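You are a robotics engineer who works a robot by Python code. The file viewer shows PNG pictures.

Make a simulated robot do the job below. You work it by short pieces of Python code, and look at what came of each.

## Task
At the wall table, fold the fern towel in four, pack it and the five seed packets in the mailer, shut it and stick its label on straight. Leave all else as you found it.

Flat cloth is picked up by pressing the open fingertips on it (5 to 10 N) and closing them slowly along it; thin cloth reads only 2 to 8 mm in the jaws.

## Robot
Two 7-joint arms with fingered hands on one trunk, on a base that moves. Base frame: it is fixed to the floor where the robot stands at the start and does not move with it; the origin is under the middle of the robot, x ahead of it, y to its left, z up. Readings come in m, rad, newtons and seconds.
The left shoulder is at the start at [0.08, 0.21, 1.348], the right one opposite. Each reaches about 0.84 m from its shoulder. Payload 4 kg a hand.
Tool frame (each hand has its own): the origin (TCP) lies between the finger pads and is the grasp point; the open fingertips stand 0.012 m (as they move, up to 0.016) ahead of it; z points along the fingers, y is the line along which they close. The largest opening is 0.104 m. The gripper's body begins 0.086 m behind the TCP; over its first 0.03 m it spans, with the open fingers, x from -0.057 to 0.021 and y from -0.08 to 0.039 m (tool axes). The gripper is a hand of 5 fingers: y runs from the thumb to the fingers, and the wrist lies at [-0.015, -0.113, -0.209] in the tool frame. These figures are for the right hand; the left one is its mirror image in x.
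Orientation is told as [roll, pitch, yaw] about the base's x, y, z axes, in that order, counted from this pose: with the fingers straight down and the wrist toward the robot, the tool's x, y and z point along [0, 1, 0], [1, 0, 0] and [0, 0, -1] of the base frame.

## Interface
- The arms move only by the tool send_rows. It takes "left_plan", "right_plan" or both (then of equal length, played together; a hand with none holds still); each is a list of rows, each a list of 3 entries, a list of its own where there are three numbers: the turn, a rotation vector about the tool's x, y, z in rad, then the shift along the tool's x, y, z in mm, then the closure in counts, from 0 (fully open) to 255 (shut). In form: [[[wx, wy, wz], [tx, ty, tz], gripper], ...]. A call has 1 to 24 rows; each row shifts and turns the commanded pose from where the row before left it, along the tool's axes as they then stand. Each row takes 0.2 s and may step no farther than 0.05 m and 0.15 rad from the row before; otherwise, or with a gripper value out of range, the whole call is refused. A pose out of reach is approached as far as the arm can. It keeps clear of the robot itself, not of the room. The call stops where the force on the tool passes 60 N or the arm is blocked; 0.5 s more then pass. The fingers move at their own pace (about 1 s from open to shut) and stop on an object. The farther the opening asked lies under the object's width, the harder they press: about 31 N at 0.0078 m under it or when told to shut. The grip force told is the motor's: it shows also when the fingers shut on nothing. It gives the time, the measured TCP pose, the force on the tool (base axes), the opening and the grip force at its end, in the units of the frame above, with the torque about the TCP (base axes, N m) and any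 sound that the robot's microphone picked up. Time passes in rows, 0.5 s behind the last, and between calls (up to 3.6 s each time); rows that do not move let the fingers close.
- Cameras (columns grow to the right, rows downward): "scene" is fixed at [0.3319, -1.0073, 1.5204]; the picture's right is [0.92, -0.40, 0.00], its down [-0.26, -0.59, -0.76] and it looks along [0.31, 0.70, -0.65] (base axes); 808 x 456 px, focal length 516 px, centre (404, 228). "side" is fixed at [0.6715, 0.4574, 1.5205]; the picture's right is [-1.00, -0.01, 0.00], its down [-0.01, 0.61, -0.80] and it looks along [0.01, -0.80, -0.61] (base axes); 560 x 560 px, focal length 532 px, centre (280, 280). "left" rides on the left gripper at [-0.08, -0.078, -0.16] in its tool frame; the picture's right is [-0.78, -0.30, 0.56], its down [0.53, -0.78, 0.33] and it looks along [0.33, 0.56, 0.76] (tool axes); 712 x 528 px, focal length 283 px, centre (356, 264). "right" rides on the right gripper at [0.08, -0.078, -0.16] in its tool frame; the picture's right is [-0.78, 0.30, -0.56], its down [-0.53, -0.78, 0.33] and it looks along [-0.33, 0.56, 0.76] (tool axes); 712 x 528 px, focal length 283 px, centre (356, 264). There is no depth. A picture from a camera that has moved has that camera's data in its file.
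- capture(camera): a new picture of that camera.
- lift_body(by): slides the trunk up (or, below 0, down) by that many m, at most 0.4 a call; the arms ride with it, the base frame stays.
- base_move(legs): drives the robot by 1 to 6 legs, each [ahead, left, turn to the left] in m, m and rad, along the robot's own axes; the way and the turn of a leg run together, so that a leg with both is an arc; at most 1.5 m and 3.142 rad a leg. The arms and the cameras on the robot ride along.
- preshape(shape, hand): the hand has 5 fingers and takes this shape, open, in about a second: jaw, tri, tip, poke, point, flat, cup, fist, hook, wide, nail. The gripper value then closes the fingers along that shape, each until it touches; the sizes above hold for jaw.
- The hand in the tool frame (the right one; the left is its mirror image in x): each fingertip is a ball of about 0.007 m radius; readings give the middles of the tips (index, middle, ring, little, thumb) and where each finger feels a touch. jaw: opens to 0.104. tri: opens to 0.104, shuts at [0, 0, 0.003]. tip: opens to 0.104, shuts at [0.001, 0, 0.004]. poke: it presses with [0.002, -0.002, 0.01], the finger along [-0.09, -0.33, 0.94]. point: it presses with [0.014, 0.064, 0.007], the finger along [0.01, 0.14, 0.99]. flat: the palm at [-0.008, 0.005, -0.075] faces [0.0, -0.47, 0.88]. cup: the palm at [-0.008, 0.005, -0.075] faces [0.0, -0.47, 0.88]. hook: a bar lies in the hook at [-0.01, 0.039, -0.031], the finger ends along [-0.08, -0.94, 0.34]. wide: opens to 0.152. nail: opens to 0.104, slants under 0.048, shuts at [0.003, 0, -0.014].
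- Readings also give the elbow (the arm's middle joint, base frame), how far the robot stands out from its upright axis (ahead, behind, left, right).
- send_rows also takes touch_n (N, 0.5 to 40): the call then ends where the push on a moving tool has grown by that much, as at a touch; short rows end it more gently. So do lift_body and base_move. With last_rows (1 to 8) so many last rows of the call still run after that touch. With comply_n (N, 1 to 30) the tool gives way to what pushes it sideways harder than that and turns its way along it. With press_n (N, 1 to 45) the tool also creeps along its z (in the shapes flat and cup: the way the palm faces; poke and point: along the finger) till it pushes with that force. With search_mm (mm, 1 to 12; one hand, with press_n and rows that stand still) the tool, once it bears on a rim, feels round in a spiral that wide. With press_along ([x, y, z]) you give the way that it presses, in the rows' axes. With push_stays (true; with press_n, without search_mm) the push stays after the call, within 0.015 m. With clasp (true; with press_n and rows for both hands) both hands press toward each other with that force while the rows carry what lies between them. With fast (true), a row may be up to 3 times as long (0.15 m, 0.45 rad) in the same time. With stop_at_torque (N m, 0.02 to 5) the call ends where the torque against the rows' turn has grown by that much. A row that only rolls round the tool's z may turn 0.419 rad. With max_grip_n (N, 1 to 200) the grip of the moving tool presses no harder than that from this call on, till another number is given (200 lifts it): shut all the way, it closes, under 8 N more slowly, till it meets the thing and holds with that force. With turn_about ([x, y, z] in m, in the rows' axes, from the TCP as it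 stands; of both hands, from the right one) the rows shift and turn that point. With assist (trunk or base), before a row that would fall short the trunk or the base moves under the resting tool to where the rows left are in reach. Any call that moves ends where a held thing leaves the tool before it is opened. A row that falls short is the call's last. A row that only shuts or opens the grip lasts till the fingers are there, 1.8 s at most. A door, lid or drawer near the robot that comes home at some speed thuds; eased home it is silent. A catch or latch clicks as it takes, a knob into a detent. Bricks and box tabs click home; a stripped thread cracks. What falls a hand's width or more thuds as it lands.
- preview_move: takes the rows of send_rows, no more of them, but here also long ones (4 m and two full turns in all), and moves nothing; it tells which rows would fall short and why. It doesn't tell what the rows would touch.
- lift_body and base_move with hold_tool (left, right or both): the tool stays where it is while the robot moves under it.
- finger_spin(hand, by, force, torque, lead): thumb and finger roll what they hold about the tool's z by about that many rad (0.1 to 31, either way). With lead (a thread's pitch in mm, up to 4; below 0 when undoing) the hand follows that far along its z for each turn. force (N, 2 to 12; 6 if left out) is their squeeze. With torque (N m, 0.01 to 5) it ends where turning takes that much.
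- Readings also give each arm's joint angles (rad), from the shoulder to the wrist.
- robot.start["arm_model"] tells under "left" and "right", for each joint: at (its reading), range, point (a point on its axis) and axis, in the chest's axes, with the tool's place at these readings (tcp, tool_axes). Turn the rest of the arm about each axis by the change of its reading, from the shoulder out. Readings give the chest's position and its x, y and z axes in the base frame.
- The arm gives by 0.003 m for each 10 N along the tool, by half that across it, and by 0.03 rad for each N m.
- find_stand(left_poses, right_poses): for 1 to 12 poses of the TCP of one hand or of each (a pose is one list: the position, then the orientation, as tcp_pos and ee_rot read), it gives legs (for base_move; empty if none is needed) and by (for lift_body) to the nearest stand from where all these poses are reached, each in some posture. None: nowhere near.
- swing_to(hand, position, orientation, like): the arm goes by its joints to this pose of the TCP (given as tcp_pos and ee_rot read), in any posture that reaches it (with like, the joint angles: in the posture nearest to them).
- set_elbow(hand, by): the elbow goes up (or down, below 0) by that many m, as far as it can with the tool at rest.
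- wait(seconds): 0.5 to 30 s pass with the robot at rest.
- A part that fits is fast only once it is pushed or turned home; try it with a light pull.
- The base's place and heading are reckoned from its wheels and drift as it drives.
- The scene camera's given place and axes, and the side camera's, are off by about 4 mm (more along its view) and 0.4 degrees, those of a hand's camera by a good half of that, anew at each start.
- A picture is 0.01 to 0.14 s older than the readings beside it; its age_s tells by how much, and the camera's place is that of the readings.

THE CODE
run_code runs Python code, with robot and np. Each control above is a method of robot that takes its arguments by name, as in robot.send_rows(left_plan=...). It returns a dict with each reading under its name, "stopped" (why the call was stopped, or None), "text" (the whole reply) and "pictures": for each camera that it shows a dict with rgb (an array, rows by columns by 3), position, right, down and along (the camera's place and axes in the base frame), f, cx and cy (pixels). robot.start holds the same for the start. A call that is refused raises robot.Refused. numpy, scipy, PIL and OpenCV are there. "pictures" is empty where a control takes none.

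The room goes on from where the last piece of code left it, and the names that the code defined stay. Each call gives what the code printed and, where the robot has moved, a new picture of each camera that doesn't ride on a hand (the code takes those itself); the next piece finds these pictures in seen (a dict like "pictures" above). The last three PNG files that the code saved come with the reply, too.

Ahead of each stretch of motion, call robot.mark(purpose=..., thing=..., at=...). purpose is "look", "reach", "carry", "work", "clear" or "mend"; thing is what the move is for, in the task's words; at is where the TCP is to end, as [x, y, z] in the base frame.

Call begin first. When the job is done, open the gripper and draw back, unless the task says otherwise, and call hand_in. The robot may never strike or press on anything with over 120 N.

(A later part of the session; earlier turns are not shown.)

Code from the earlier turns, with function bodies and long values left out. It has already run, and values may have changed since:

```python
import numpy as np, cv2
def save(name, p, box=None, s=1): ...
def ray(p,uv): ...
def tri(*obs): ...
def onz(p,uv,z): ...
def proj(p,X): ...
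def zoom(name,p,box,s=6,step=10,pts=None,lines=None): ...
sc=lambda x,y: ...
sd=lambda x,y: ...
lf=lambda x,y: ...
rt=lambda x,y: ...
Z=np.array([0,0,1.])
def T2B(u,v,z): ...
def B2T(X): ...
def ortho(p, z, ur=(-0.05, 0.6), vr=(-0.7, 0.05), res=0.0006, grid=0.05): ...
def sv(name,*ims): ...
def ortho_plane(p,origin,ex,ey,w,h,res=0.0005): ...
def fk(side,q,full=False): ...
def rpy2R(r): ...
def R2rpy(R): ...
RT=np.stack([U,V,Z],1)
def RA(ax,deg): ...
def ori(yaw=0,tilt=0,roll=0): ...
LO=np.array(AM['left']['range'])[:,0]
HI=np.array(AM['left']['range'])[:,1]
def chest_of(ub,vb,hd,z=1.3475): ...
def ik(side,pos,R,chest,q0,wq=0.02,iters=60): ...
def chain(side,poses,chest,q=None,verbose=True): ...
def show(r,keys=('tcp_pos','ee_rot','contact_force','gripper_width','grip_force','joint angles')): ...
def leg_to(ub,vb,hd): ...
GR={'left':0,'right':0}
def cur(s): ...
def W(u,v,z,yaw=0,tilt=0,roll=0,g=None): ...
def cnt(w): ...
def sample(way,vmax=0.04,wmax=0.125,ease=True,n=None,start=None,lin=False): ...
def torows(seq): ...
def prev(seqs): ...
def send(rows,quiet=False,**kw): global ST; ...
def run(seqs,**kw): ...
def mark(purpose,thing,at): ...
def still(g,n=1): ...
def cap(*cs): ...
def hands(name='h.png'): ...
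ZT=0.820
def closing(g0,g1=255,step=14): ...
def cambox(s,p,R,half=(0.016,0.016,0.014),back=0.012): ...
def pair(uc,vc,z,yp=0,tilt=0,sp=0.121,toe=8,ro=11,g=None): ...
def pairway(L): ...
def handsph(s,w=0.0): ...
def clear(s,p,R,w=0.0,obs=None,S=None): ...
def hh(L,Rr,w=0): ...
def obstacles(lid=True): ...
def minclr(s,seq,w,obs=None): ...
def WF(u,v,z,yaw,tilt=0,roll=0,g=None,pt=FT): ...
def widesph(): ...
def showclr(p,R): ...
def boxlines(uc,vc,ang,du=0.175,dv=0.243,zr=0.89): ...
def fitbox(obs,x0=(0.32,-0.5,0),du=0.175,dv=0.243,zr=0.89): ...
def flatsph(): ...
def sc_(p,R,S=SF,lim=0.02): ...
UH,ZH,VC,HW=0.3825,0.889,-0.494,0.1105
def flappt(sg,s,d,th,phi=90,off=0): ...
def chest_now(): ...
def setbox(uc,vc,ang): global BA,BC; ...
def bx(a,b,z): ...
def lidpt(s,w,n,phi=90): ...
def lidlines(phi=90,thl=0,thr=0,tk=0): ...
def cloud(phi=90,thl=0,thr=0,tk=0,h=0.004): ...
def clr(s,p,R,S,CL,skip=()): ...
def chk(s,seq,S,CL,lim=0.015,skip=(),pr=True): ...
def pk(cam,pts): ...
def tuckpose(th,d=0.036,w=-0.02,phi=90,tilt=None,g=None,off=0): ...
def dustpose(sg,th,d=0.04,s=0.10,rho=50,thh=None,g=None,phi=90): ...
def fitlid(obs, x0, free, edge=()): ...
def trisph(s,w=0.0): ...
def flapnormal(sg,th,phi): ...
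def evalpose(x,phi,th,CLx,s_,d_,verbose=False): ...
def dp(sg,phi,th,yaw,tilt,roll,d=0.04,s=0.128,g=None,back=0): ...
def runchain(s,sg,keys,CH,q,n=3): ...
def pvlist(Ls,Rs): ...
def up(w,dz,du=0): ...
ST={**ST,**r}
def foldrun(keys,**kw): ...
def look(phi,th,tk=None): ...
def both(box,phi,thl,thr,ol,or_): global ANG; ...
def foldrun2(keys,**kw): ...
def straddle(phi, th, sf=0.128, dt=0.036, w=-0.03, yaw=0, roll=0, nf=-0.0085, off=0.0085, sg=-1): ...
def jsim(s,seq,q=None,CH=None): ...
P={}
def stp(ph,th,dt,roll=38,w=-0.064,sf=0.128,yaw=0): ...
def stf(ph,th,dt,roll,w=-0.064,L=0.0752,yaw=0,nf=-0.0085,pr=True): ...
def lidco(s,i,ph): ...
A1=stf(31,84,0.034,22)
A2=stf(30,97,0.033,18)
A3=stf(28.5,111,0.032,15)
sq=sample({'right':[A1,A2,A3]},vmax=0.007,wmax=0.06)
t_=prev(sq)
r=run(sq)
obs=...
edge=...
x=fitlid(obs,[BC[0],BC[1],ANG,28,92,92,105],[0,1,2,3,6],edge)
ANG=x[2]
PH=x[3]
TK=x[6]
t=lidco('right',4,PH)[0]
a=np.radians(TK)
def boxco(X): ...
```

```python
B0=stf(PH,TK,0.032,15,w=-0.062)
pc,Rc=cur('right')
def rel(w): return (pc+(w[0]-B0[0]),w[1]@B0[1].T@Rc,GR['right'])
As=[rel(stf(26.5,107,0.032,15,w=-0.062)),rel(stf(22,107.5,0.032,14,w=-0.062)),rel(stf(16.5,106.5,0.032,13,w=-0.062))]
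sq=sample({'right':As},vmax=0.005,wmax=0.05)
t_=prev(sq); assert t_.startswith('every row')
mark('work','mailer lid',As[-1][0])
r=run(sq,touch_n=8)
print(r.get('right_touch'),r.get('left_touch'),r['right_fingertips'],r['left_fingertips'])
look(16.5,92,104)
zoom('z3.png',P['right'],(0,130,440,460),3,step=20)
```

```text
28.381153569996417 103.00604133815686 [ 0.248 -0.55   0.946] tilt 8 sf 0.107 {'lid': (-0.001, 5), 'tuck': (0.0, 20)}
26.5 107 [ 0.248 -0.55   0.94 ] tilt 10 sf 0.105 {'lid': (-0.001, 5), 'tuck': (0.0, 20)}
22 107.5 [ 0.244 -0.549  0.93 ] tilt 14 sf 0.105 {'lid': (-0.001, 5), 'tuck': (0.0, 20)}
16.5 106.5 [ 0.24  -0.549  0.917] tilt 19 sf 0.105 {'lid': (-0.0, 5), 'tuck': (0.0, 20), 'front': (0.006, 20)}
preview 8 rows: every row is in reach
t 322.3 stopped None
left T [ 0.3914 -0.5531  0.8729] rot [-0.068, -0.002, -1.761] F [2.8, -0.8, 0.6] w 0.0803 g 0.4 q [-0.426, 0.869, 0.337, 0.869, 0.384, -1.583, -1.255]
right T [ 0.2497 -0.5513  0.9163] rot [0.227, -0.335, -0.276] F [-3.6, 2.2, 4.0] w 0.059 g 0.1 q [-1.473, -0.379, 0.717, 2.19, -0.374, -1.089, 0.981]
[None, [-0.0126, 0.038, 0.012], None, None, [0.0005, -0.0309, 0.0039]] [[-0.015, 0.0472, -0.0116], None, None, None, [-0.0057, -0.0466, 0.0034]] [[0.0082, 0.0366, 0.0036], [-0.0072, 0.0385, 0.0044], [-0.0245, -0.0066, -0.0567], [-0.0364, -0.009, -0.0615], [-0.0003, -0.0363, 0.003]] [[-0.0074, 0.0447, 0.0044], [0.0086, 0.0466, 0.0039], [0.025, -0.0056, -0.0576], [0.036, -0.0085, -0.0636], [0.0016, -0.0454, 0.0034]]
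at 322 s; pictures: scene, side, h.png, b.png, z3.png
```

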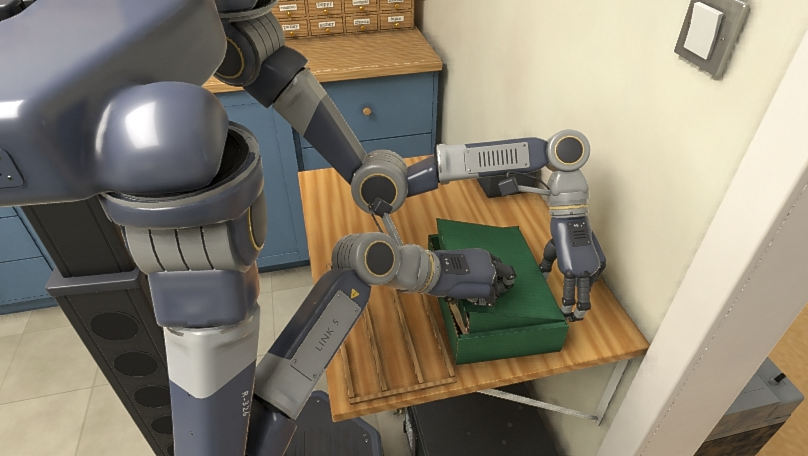

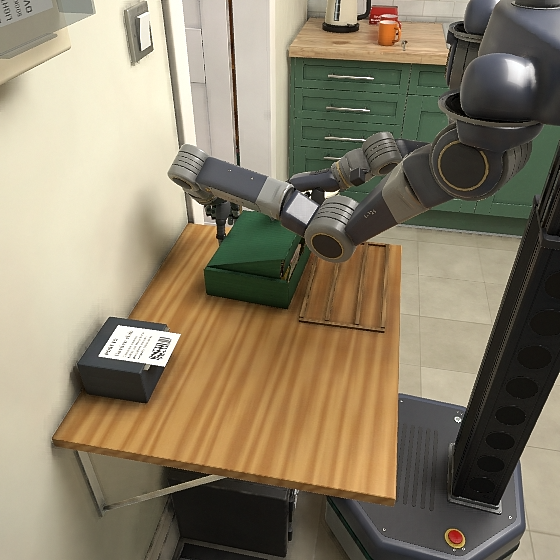

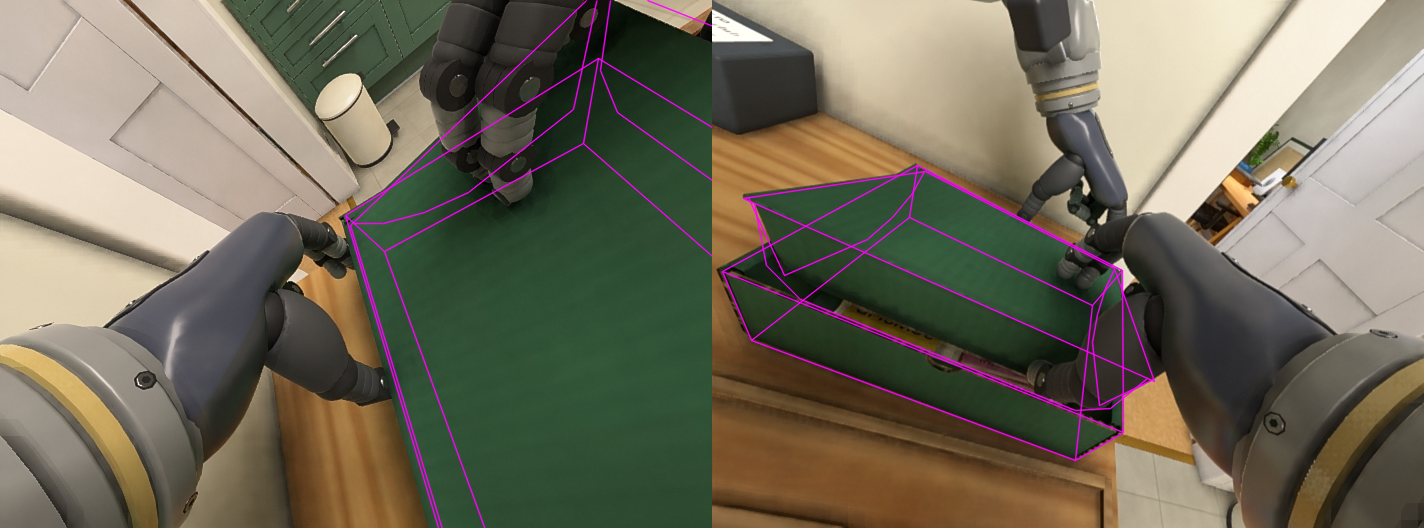

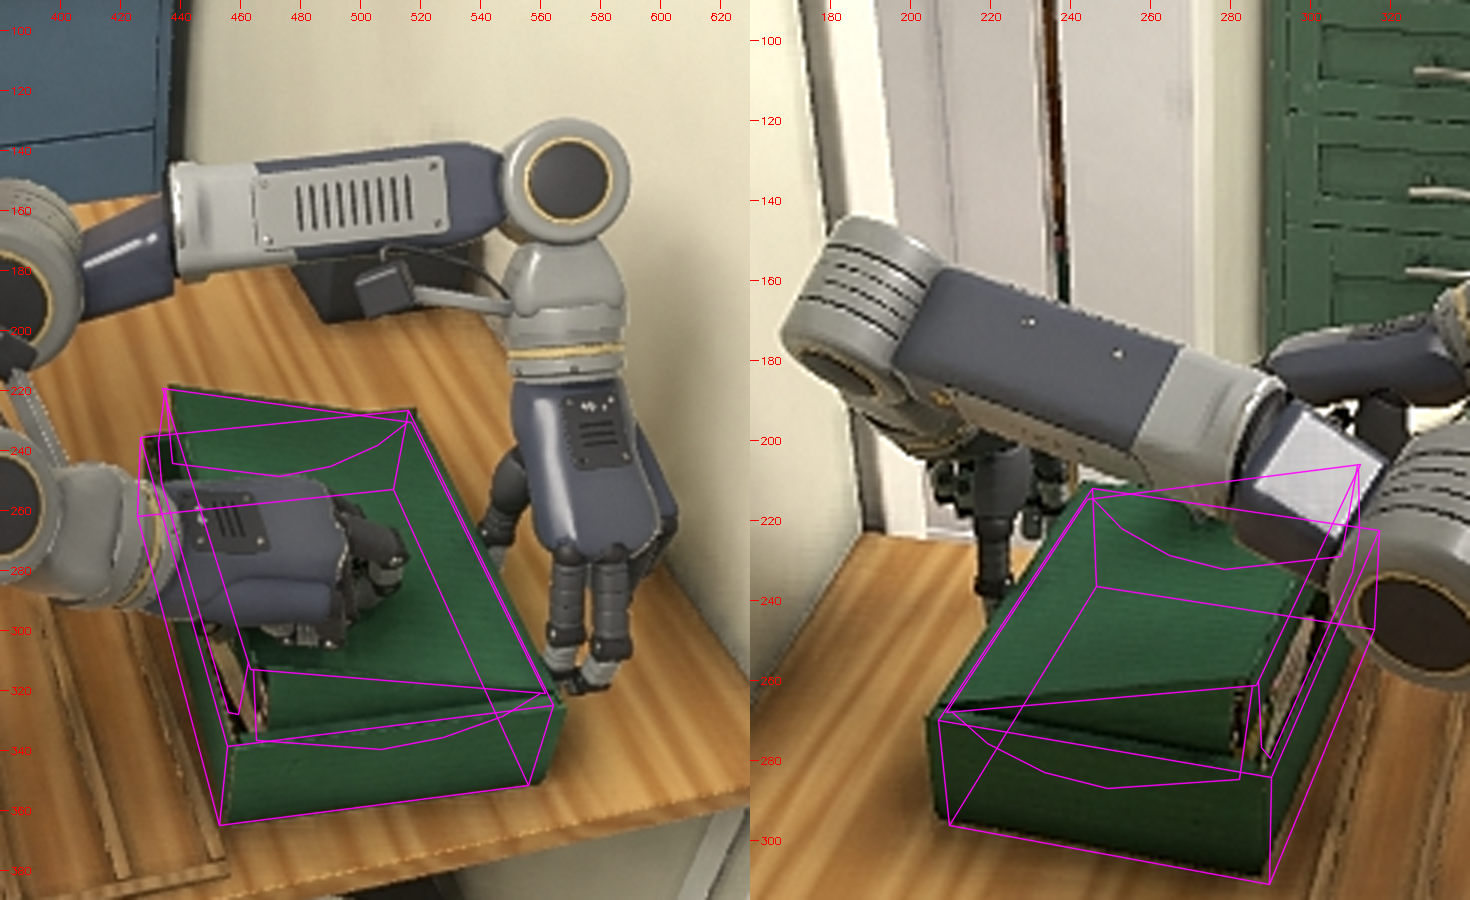

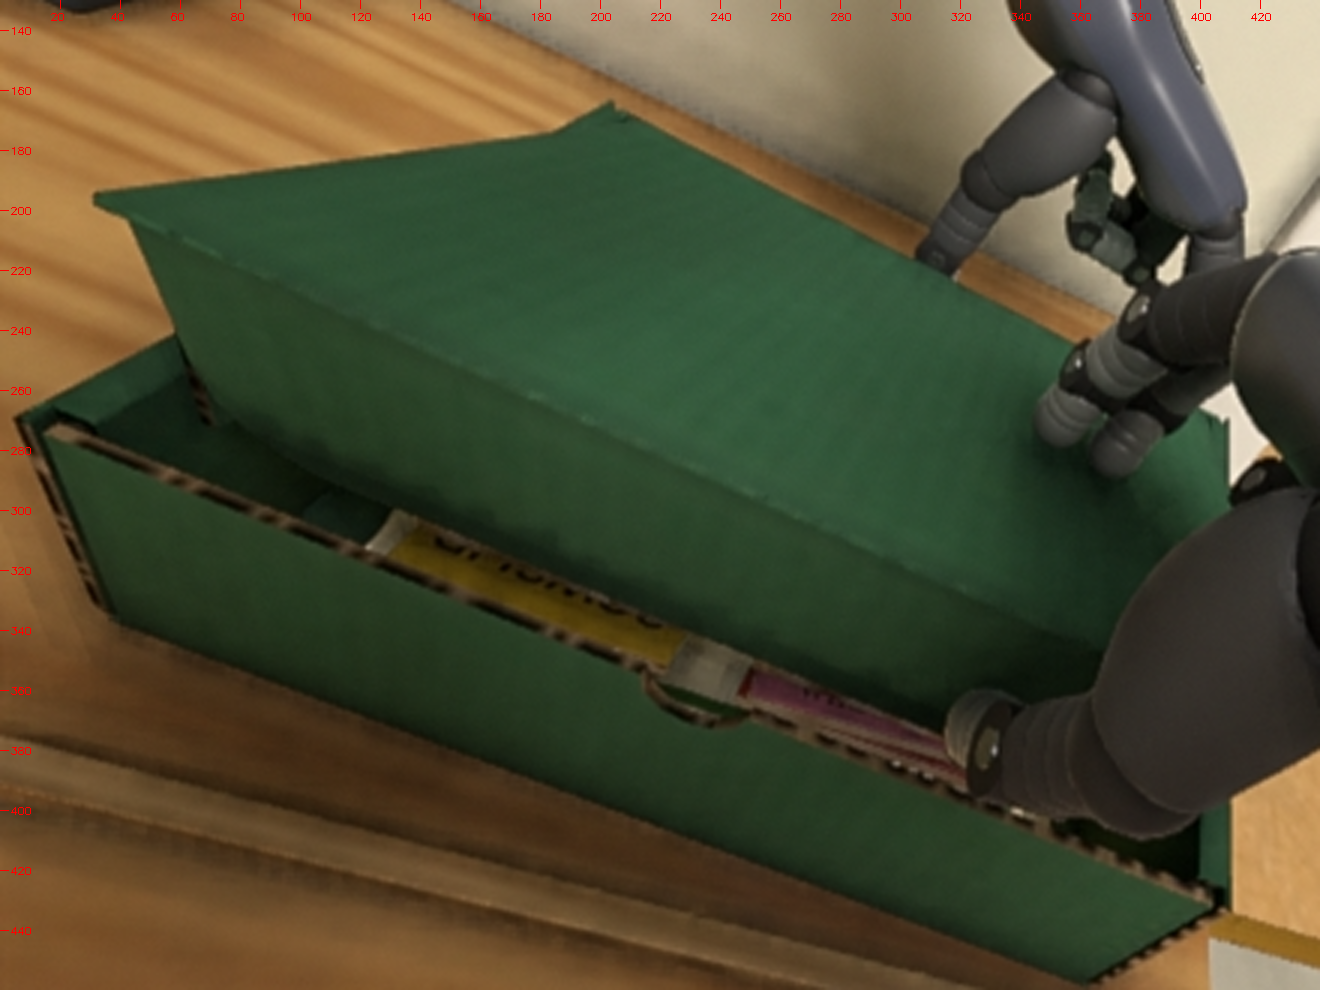

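```python
obs=[('right',('lid',0.169,HW),(31.5,196)),('right',('box',0.0865,0.12,0.888),(203,164)),
('right',('box',-0.0865,0.12,0.888),(5,269)),('right',('box',-0.0865,-0.12,0.888),(409,433)),('right',('box',-0.0865,-0.12,ZT),(364,458)),('right',('box',-0.0865,0.12,ZT),(32,332)),
('right',('box',0.0865,-0.12,0.888),(409,270)),
('scene',('box',-0.0865,-0.12,ZT),(456.3,364.7)),('scene',('box',0.0865,-0.12,ZT),(561,350.7)),('scene',('lid',0.169,HW),(436,218.3)),('scene',('box',0.0865,0.12,0.888),(518.3,225.8)),
('side',('box',-0.0865,0.12,ZT),(288.5,309)),('side',('box',0.0865,0.12,ZT),(206.5,294.3))]
edge=[('right',('tk',0.058,0.09),('tk',0.058,-0.09),(135,300)),('right',('tk',0.058,0.09),('tk',0.058,-0.09),(230,341.5)),('right',('tk',0.058,0.09),('tk',0.058,-0.09),(300,370)),
('right',('lid',0.169,0.1),('lid',0.169,-0.1),(140,243)),('right',('lid',0.169,0.1),('lid',0.169,-0.1),(320,324))]
x=fitlid(obs,[BC[0],BC[1],ANG,17,92,92,110],[0,1,2,3,6],edge)
ANG=x[2];PH=x[3];TK=x[6]
for s,i in (('right',1),('right',4),('left',0),('left',4)): print(s,i,np.round(lidco(s,i,PH),4))
t=lidco('right',4,PH)[0]; a=np.radians(TK); print('thumb d,off',(t[0]-0.169)*np.cos(a)+t[1]*np.sin(a),(t[0]-0.169)*np.sin(a)-t[1]*np.cos(a))
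for th in (TK,105,100,97):
    a=np.radians(th); X=lidpt(0.169+0.058*np.cos(a),0,0.058*np.sin(a),PH); print(th,np.round(BA.T@(X-BC),4))
zoom('z1.png',P['scene'],(420,205,500,350),7,step=10)
zoom('z2.png',P['side'],(255,225,325,300),14,step=10)
```

```text
[  0.2954  -0.4973  -4.7603  16.6016  92.      92.     112.3667] [-2.6 -1.9  0.6 -0.6  3.3 -1.4 -0.6 -3.  -3.3  0.6  5.2  5.2 -0.1 -1.1 -3.2 -0.7 -4.9  0.  -1.5  0.1 -2.1  0.3  0.4  2.4  2.4  2.3 -1.   0.8  0.2
 -0.9 -0.9]
right 1 [[ 0.0958 -0.0104 -0.064 ]
 [-0.0028 -0.064   0.9234]]
right 4 [[ 0.1581  0.0309 -0.0568]
 [-0.0744 -0.0568  0.9015]]
left 0 [[-0.0143  0.0134 -0.0928]
 [ 0.0959 -0.0928  0.8691]]
left 4 [[-0.0165  0.0125 -0.0023]
 [ 0.0983 -0.0023  0.8693]]
thumb d,off 0.0327395371404786 0.0016964562782695695
112.36672628899166 [-0.0701 -0.      0.8766]
105 [-0.0776 -0.      0.8763]
100 [-0.0826 -0.      0.8767]
97 [-0.0856  0.      0.8771]
at 322 s; pictures: z1.png, z2.png
```

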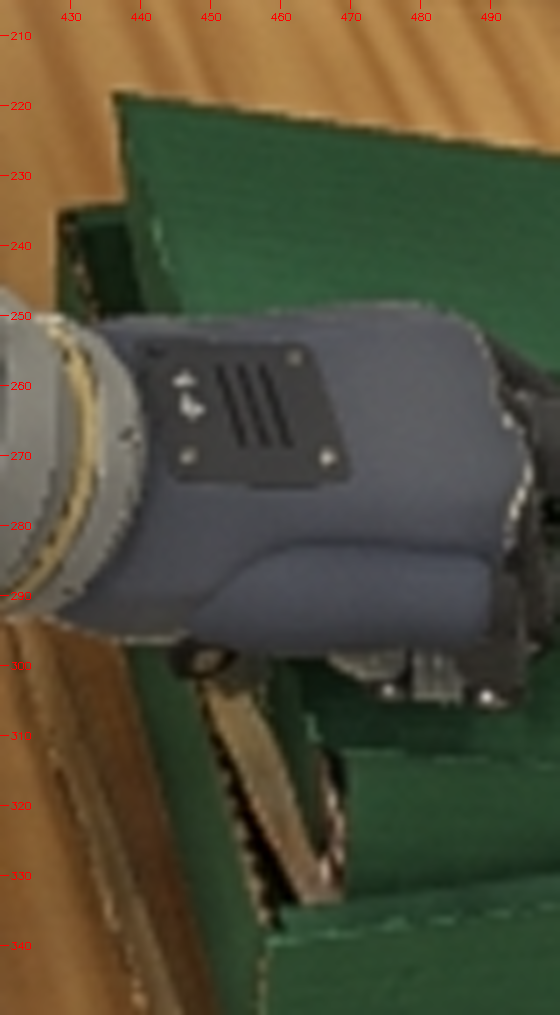

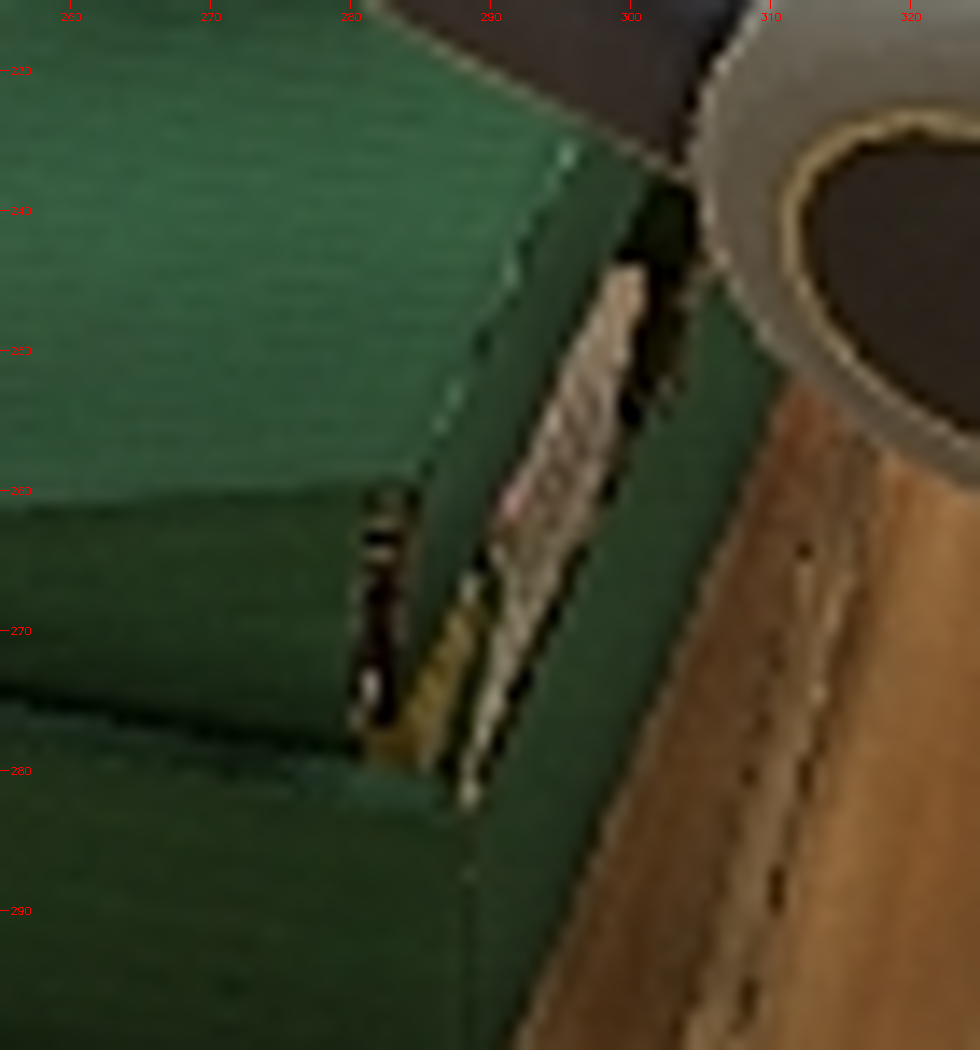

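```python
pc,Rc=cur('right'); ft=np.array(ST['right_fingertips'][1])
f0=lidco('right',1,PH)[0]
def fin(s,n,ph,w=f0[2],R=Rc): return (T2B(*lidpt(s,w,n,ph))-R@ft,R,GR['right'])
C1=fin(0.112,f0[1]-0.001,PH); C2=fin(0.132,f0[1]-0.001,PH-0.5); C3=fin(0.135,f0[1],8); C4=fin(0.135,f0[1],0)
for c_,ph in ((C1,PH),(C2,PH),(C3,8),(C4,0)):
    print(np.round(B2T(c_[0]),3),{k:v for k,v in clr('right',c_[0],c_[1],trisph('right',0.06),cloud(ph,92,92,95)).items() if v[0]<0.015})
t_=pvlist(None,[C1,C2,C3,C4])[0]; print(t_); assert t_.startswith('every row')
mark('work','mailer lid',C4[0])
r=run(sample({'right':[C1,C2]},vmax=0.012))
print(r.get('right_touch'))
r=run(sample({'right':[C3,C4]},vmax=0.005),touch_n=12)
print(r.get('right_touch'),r.get('left_touch')); print(r['text'][-600:])
print(np.round(lidco('right',1,0),4))
look(0,92,92)
zoom('z3.png',P['right'],(0,130,440,460),3,step=20)
```

```text
[ 0.235 -0.55   0.922] {'lid': (0.002, 5), 'tuck': (0.001, 20), 'front': (0.011, 20)}
[ 0.215 -0.548  0.927] {'lid': (0.001, 5), 'tuck': (0.014, 12)}
[ 0.206 -0.548  0.908] {'lid': (0.001, 5)}
[ 0.204 -0.547  0.889] {'lid': (0.001, 5)}
every row is in reach
t 323.7 stopped stopped in row 5 (left hand): the held thing left the tool; the commanded pose is now the measured one
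left T [ 0.3894 -0.553   0.8712] rot [-0.069, -0.001, -1.766] F [0.4, -0.5, -0.5] w 0.0823 g 0.0 q [-0.428, 0.866, 0.337, 0.874, 0.386, -1.587, -1.255]
right T [ 0.2204 -0.5498  0.9251] rot [0.226, -0.335, -0.278] F [-0.1, -0.5, 2.6] w 0.058 g 0.1 q [-1.447, -0.443, 0.592, 2.274, -0.452, -1.154, 1.07]
[None, [-0.0132, 0.0329, 0.0106], None, None, None]
t 326.4 stopped None
left T [ 0.3894 -0.5532  0.8713] rot [-0.069, -0.001, -1.766] F [0.6, -0.5, 0.6] w 0.0823 g 0.1 q [-0.428, 0.867, 0.337, 0.873, 0.386, -1.587, -1.255]
right T [ 0.2051 -0.5479  0.8892] rot [0.226, -0.335, -0.278] F [-1.5, -0.5, 2.7] w 0.059 g 0.1 q [-1.412, -0.529, 0.44, 2.204, -0.592, -1.08, 1.264]
[None, [-0.0135, 0.0341, 0.0114], None, None, None] None
.0086, 0.035, 0.0038], [-0.0245, -0.0066, -0.0567], [-0.0364, -0.009, -0.0615], [0.0006, -0.0379, 0.003]]
right_touch: [-, [-0.0135, 0.0341, 0.0114], -, -, -]
right_joint angles: [-1.412, -0.529, 0.44, 2.204, -0.592, -1.08, 1.264]
right_elbow: [0.2305, -0.7526, 0.9797]
right joints allow a turn about the tool's z of: [1.396, -0.873]
trunk travel left (down, up): [-0.604, 0.236]
robot x, y, heading: [0.2842, -0.3759, -0.272]
stands out: [0.616, 0.27, 0.295, 0.448]
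chest position: [0.2869, -0.3819, 1.2287]
chest axes: [[0.9643, -0.2647, -0.0017], [0.2647, 0.9643, 0.0008], [0.0014, -0.0012, 1.0]]
[[ 0.137  -0.0094 -0.0659]
 [-0.051  -0.0659  0.8954]]
at 326 s; pictures: scene, side, h.png, b.png, z3.png
```

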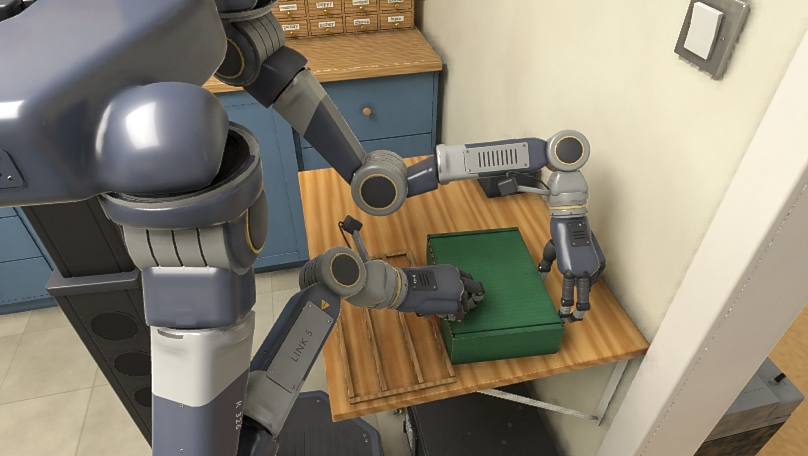

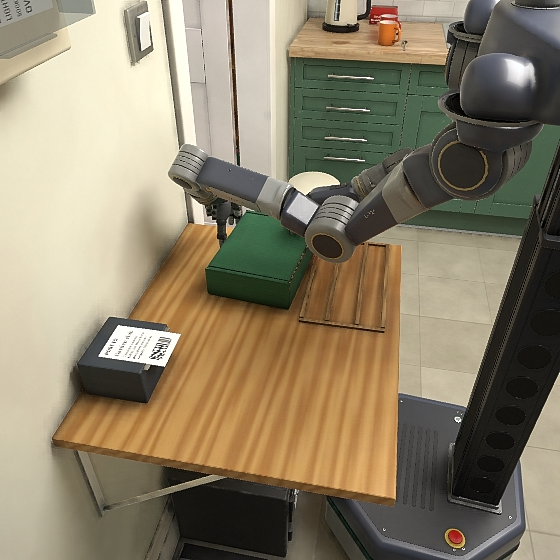

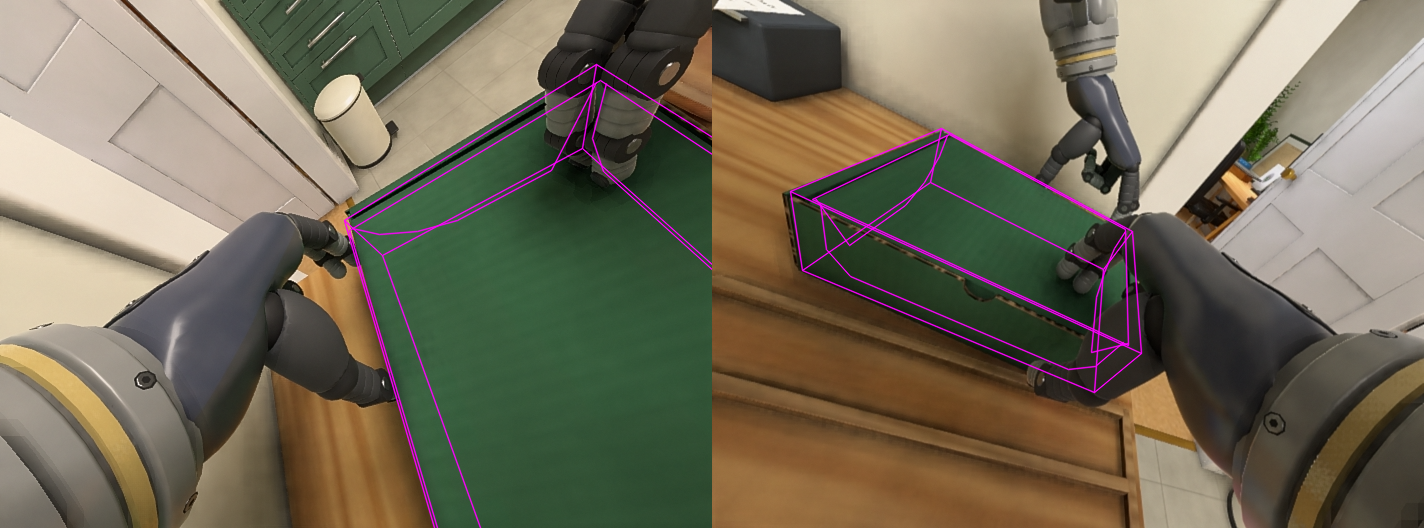

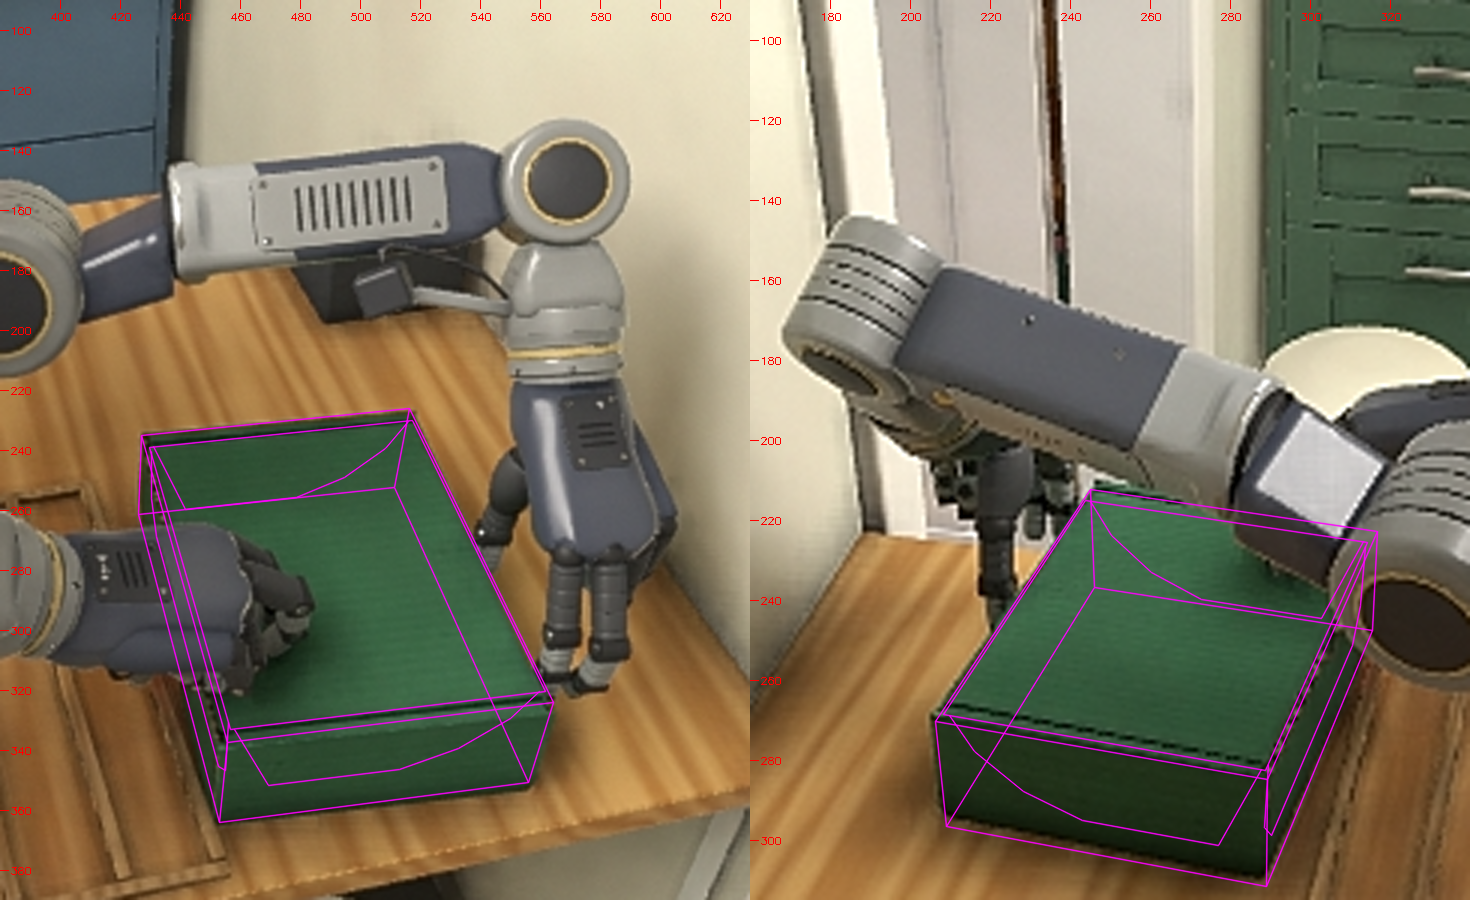

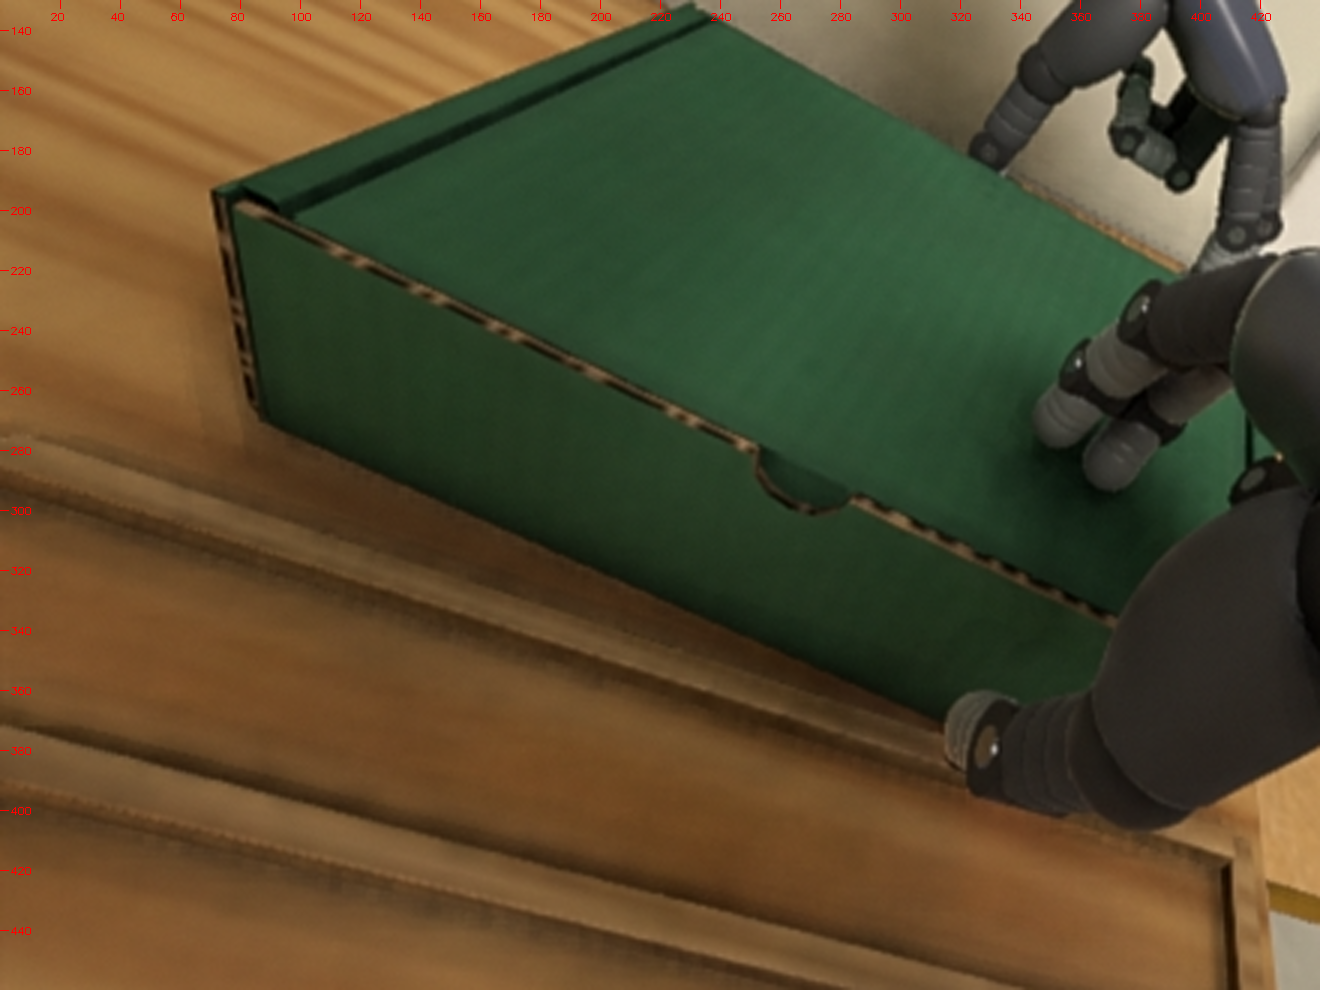

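```python
pc,Rc=cur('right')
tg=(pc-0.005*Z,Rc,GR['right'])
mark('work','mailer lid',tg[0])
r=run(sample({'right':[tg]},n=5,ease=False),touch_n=4)
print(r.get('right_touch')); print([l for l in r['text'].split('\n') if 'sound' in l or 'click' in l or 'heard' in l])
print(np.round(lidco('right',1,0),4))
cap('right','scene','side')
zoom('z3.png',P['right'],(0,110,440,440),3,step=20)
```

```text
t 327.6 stopped None
left T [ 0.3895 -0.5532  0.8713] rot [-0.069, -0.001, -1.766] F [-1.7, 0.5, 1.2] w 0.0823 g 0.1 q [-0.426, 0.867, 0.337, 0.873, 0.386, -1.587, -1.255]
right T [ 0.204  -0.5475  0.8859] rot [0.227, -0.337, -0.276] F [-1.5, 0.5, 3.3] w 0.0602 g 0.1 q [-1.429, -0.543, 0.438, 2.196, -0.604, -1.075, 1.293]
[None, [-0.0125, 0.0372, 0.0113], None, None, None]
[]
[[ 0.1347 -0.007  -0.0661]
 [-0.0487 -0.0661  0.893 ]]
at 328 s; pictures: scene, side, z3.png
```

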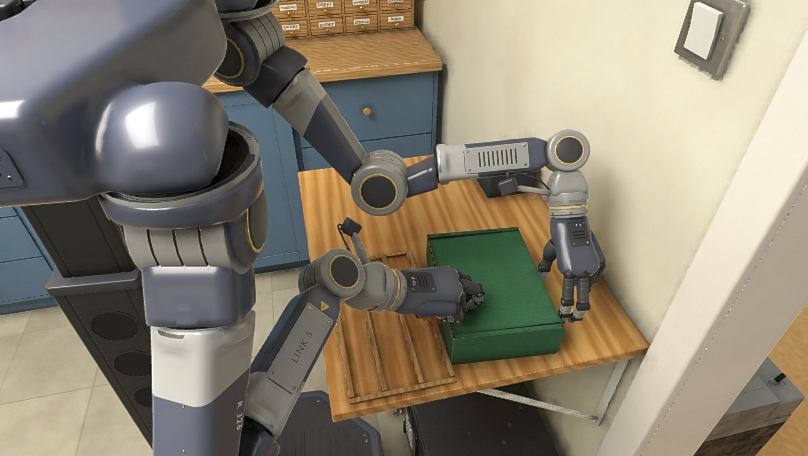

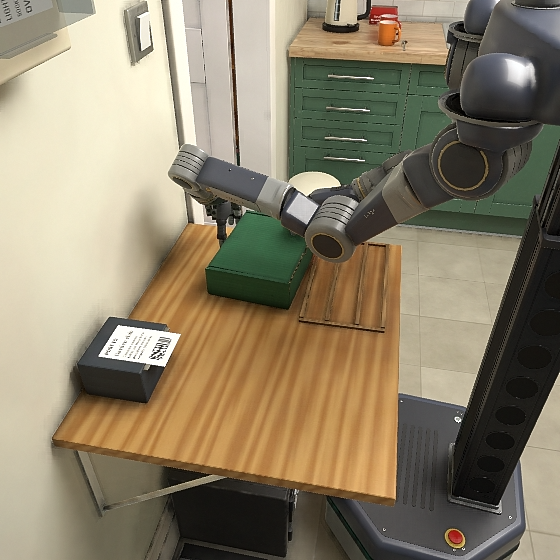

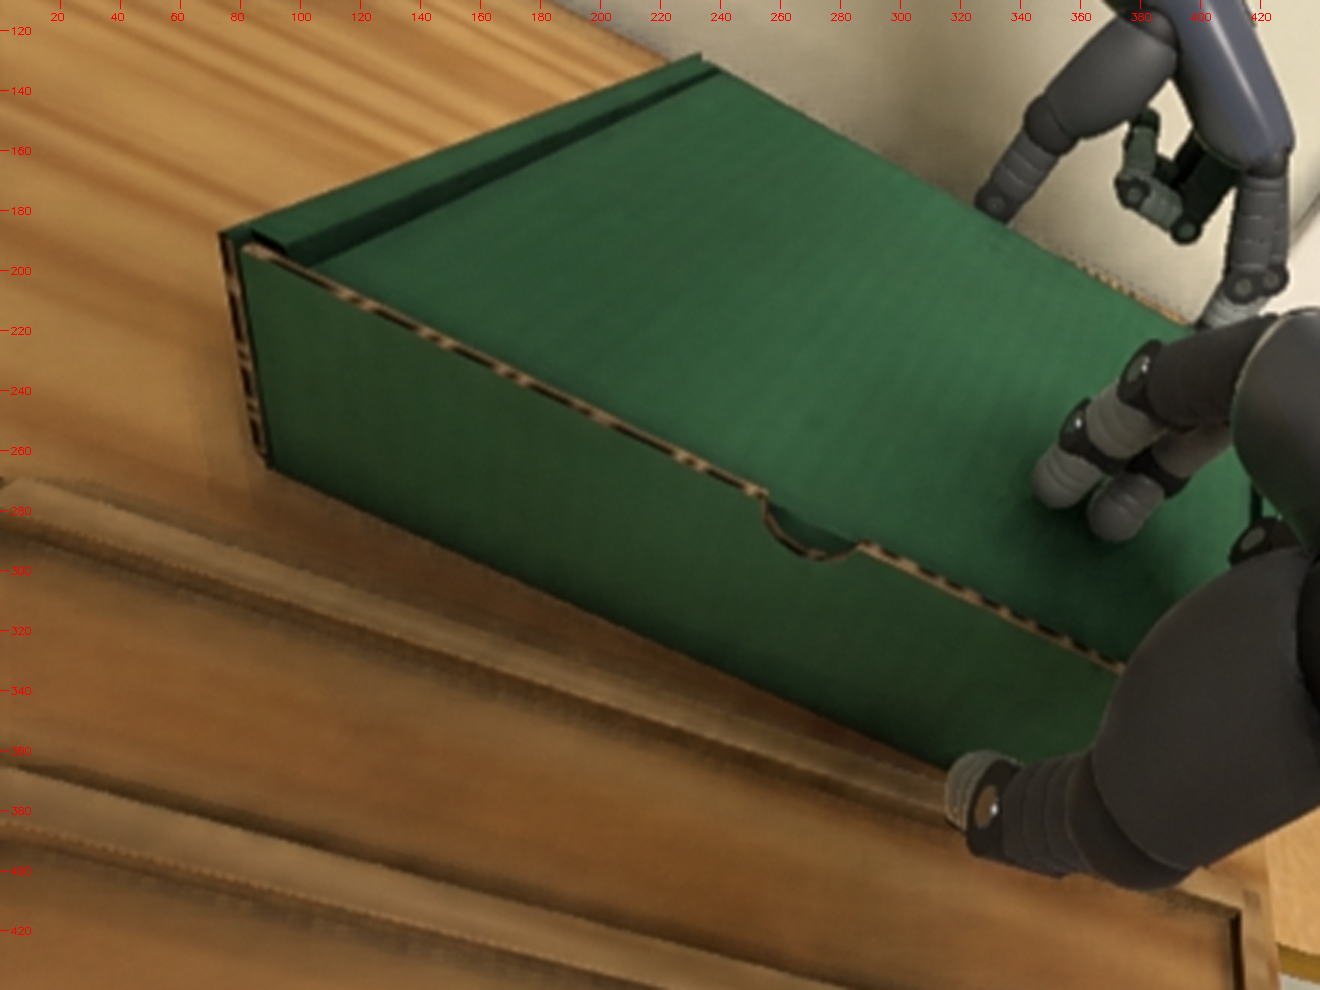

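```python
print(np.round(LO,2),np.round(HI,2))
def path(s,ws,start=None,vmax=0.03): return sample({s:ws},vmax=vmax,start=start)[s]
def tryst(ub,vb,hd,z):
    CH=chest_of(ub,vb,hd,z)
    c0,R0_=chest_now()
    def ride(s):
        p,R=cur(s); return (CH[0]+CH[1]@R0_.T@(p-c0),CH[1]@R0_.T@R)
    Lw=[W(0.22,-0.36,1.02,-45,20,0,0),W(0.28,-0.16,0.93,0,55,0,0),W(0.386,-0.15,0.897,0,60,0,0),W(0.405,-0.15,0.98,0,45,0,0),W(0.30,-0.35,0.99,-3,50,0,0),W(0.262,-0.497,0.94,-5,58,0,0),W(0.252,-0.497,0.913,-5,60,0,0)]
    Rw=[W(0.25,-0.62,0.99,45,0,0,0),W(0.34,-0.50,0.90,70,0,0,0),W(0.245,-0.50,0.89,70,0,0,0)]
    o=[]
    for s,ws in (('left',Lw),('right',Rw)):
        sq=path(s,ws,start={s:ride(s)}); o.append(jsim(s,sq,CH=CH))
    print((ub,vb,hd,z),'\n  L',*o[0],'\n  R',*o[1])
for st in [(-0.151,-0.457,-5,1.348),(-0.27,-0.45,-5,1.33),(-0.32,-0.44,-5,1.33),(-0.32,-0.44,-5,1.28),(-0.36,-0.44,-5,1.28),(-0.32,-0.48,-5,1.33)]: tryst(*st)
```

```text
[-1.87 -1.15 -2.57  0.03 -2.86 -2.01 -3.  ] [1.87 2.16 2.57 2.57 2.86 2.01 3.  ]
(-0.151, -0.457, -5, 1.348) 
  L e0.014 m0.00 [ 1.41 -0.93 -0.47  1.15  1.96 -1.24 -3.  ] [-0.12 -0.49  1.18] [ 0.02 -0.46  0.92] 
  R e0.401 m0.00 [-1.87 -0.39  1.57  1.6   0.83 -1.11 -0.77] [-0.09 -0.79  1.07] [ 0.2  -0.71  1.1 ]
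(-0.27, -0.45, -5, 1.33) 
  L e0.000 m0.37 [ 1.47 -0.64 -1.14  1.04 -0.6   0.8  -0.13] [-0.23 -0.43  1.09] [ 0.02 -0.46  0.92] 
  R e0.580 m0.00 [-1.87 -0.76  1.57  1.43  1.14 -0.92 -0.64] [-0.19 -0.87  1.11] [ 0.11 -0.82  1.1 ]
(-0.32, -0.44, -5, 1.33) 
  L e0.000 m0.32 [-1.27  0.33  0.99  0.88  0.38  0.75 -0.61] [-0.22 -0.32  1.04] [ 0.02 -0.46  0.92] 
  R e0.076 m0.00 [-0.5   0.81  0.8   0.81  0.1  -1.36 -1.47] [-0.08 -0.56  1.11] [ 0.22 -0.61  1.1 ]
(-0.32, -0.44, -5, 1.28) 
  L e0.000 m0.32 [-1.54  0.64  1.76  1.11 -0.52  0.61 -0.19] [-0.25 -0.42  1.04] [ 0.02 -0.46  0.92] 
  R e0.027 m0.00 [-0.52  0.84  0.77  0.95  0.09 -1.5  -1.4 ] [-0.07 -0.55  1.07] [ 0.22 -0.61  1.1 ]
(-0.36, -0.44, -5, 1.28) 
  L e0.000 m0.37 [-1.26  0.46  1.18  0.99  0.12  0.56 -0.53] [-0.25 -0.36  1.01] [ 0.02 -0.46  0.92] 
  R e0.282 m0.00 [-0.41  0.98  0.76  0.67  0.03 -1.38 -1.42] [-0.08 -0.56  1.1 ] [ 0.22 -0.61  1.1 ]
(-0.32, -0.48, -5, 1.33) 
  L e0.000 m0.32 [-1.24  0.2   0.9   0.98  0.51  0.71 -0.61] [-0.23 -0.33  1.03] [ 0.02 -0.46  0.92] 
  R e0.125 m0.00 [-0.57  0.83  0.81  0.78  0.07 -1.3  -1.41] [-0.08 -0.58  1.12] [ 0.22 -0.61  1.1 ]
at 328 s; pictures: none, as the robot has not moved
```

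```python
def tryst2(ub,vb,hd,z,Lw,Rw):
    CH=chest_of(ub,vb,hd,z); c0,R0_=chest_now()
    back=lambda w:(c0+R0_@CH[1].T@(w[0]-CH[0]),R0_@CH[1].T@w[1],w[2])
    print((ub,vb,hd,z))
    if Lw: print('  L',pvlist([back(w) for w in Lw],None)[0][:420])
    if Rw: print('  R',pvlist(None,[back(w) for w in Rw])[0][:420])
Lw=[W(0.24,-0.36,1.0,-45,20,0,0),W(0.28,-0.16,0.93,0,55,0,0),W(0.386,-0.15,0.897,0,60,0,0),W(0.405,-0.15,0.98,0,45,0,0),W(0.30,-0.35,0.99,-3,50,0,0),W(0.262,-0.497,0.94,-5,58,0,0),W(0.252,-0.497,0.913,-5,60,0,0)]
Rw=[W(0.25,-0.62,0.99,25,10,10,0),W(0.34,-0.50,0.90,45,10,10,0),W(0.245,-0.50,0.89,45,10,10,0)]
print(np.round(B2T(chest_now()[0]),3),np.degrees(np.arctan2(*(RT.T@chest_now()[1])[[1,0],0])))
for st in [(-0.25,-0.45,-5,1.30),(-0.28,-0.45,-5,1.30),(-0.28,-0.45,-5,1.33),(-0.31,-0.45,-5,1.29)]: tryst2(*st,Lw,Rw)
```

```text
[-0.148 -0.463  1.229] -4.9495947918366205
(-0.25, -0.45, -5, 1.3)
  L every row is in reach
  R every row is in reach
(-0.28, -0.45, -5, 1.3)
  L every row is in reach
  R right hand would fall short: row 3 (row 3: the arm would meet the other arm; short by 0.096 m and 0.0 rad; another posture of the arm reaches the last pose; with assist the robot looks for a place from which the rows are in reach)
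(-0.28, -0.45, -5, 1.33)
  L every row is in reach
  R right hand would fall short: row 2, 3 (row 2: the arm would meet the other arm; short by 0.026 m and 0.052 rad; another posture of the arm reaches the last pose; with assist the robot looks for a place from which the rows are in reach)
(-0.31, -0.45, -5, 1.29)
  L every row is in reach
  R every row is in reach
at 328 s; pictures: scene, side
```

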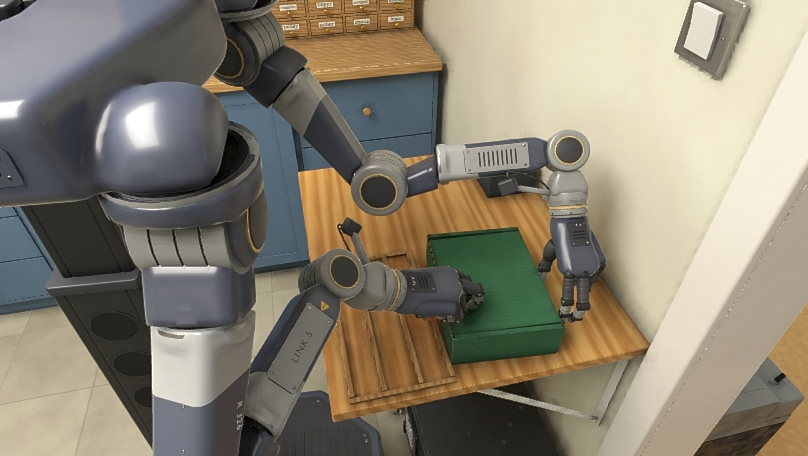

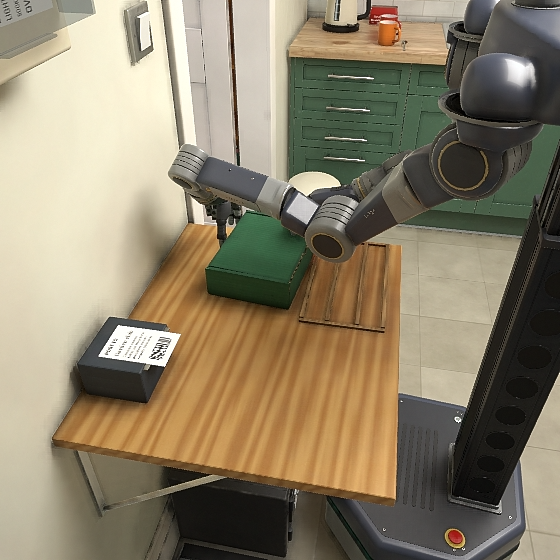

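```python
mark('clear','mailer',cur('right')[0]+0.07*Z)
r=robot.lift_body(by=0.07); ST={**ST,**r}; show(r)
print(r.get('right_touch'),r.get('left_touch'))
look(0,92,92)
zoom('z3.png',P['right'],(60,180,460,480),3,step=20)
```

```text
t 329.0 stopped None
left T [ 0.3911 -0.554   0.9409] rot [-0.069, -0.001, -1.766] F [-0.1, -0.2, -0.3] w 0.0823 g 0.1 q [-0.426, 0.866, 0.333, 0.874, 0.389, -1.587, -1.253]
right T [ 0.2053 -0.547   0.953 ] rot [0.225, -0.334, -0.278] F [0.5, -0.5, -0.2] w 0.0602 g 0.1 q [-1.431, -0.539, 0.443, 2.189, -0.599, -1.073, 1.292]
None None
at 329 s; pictures: scene, side, h.png, b.png, z3.png
```

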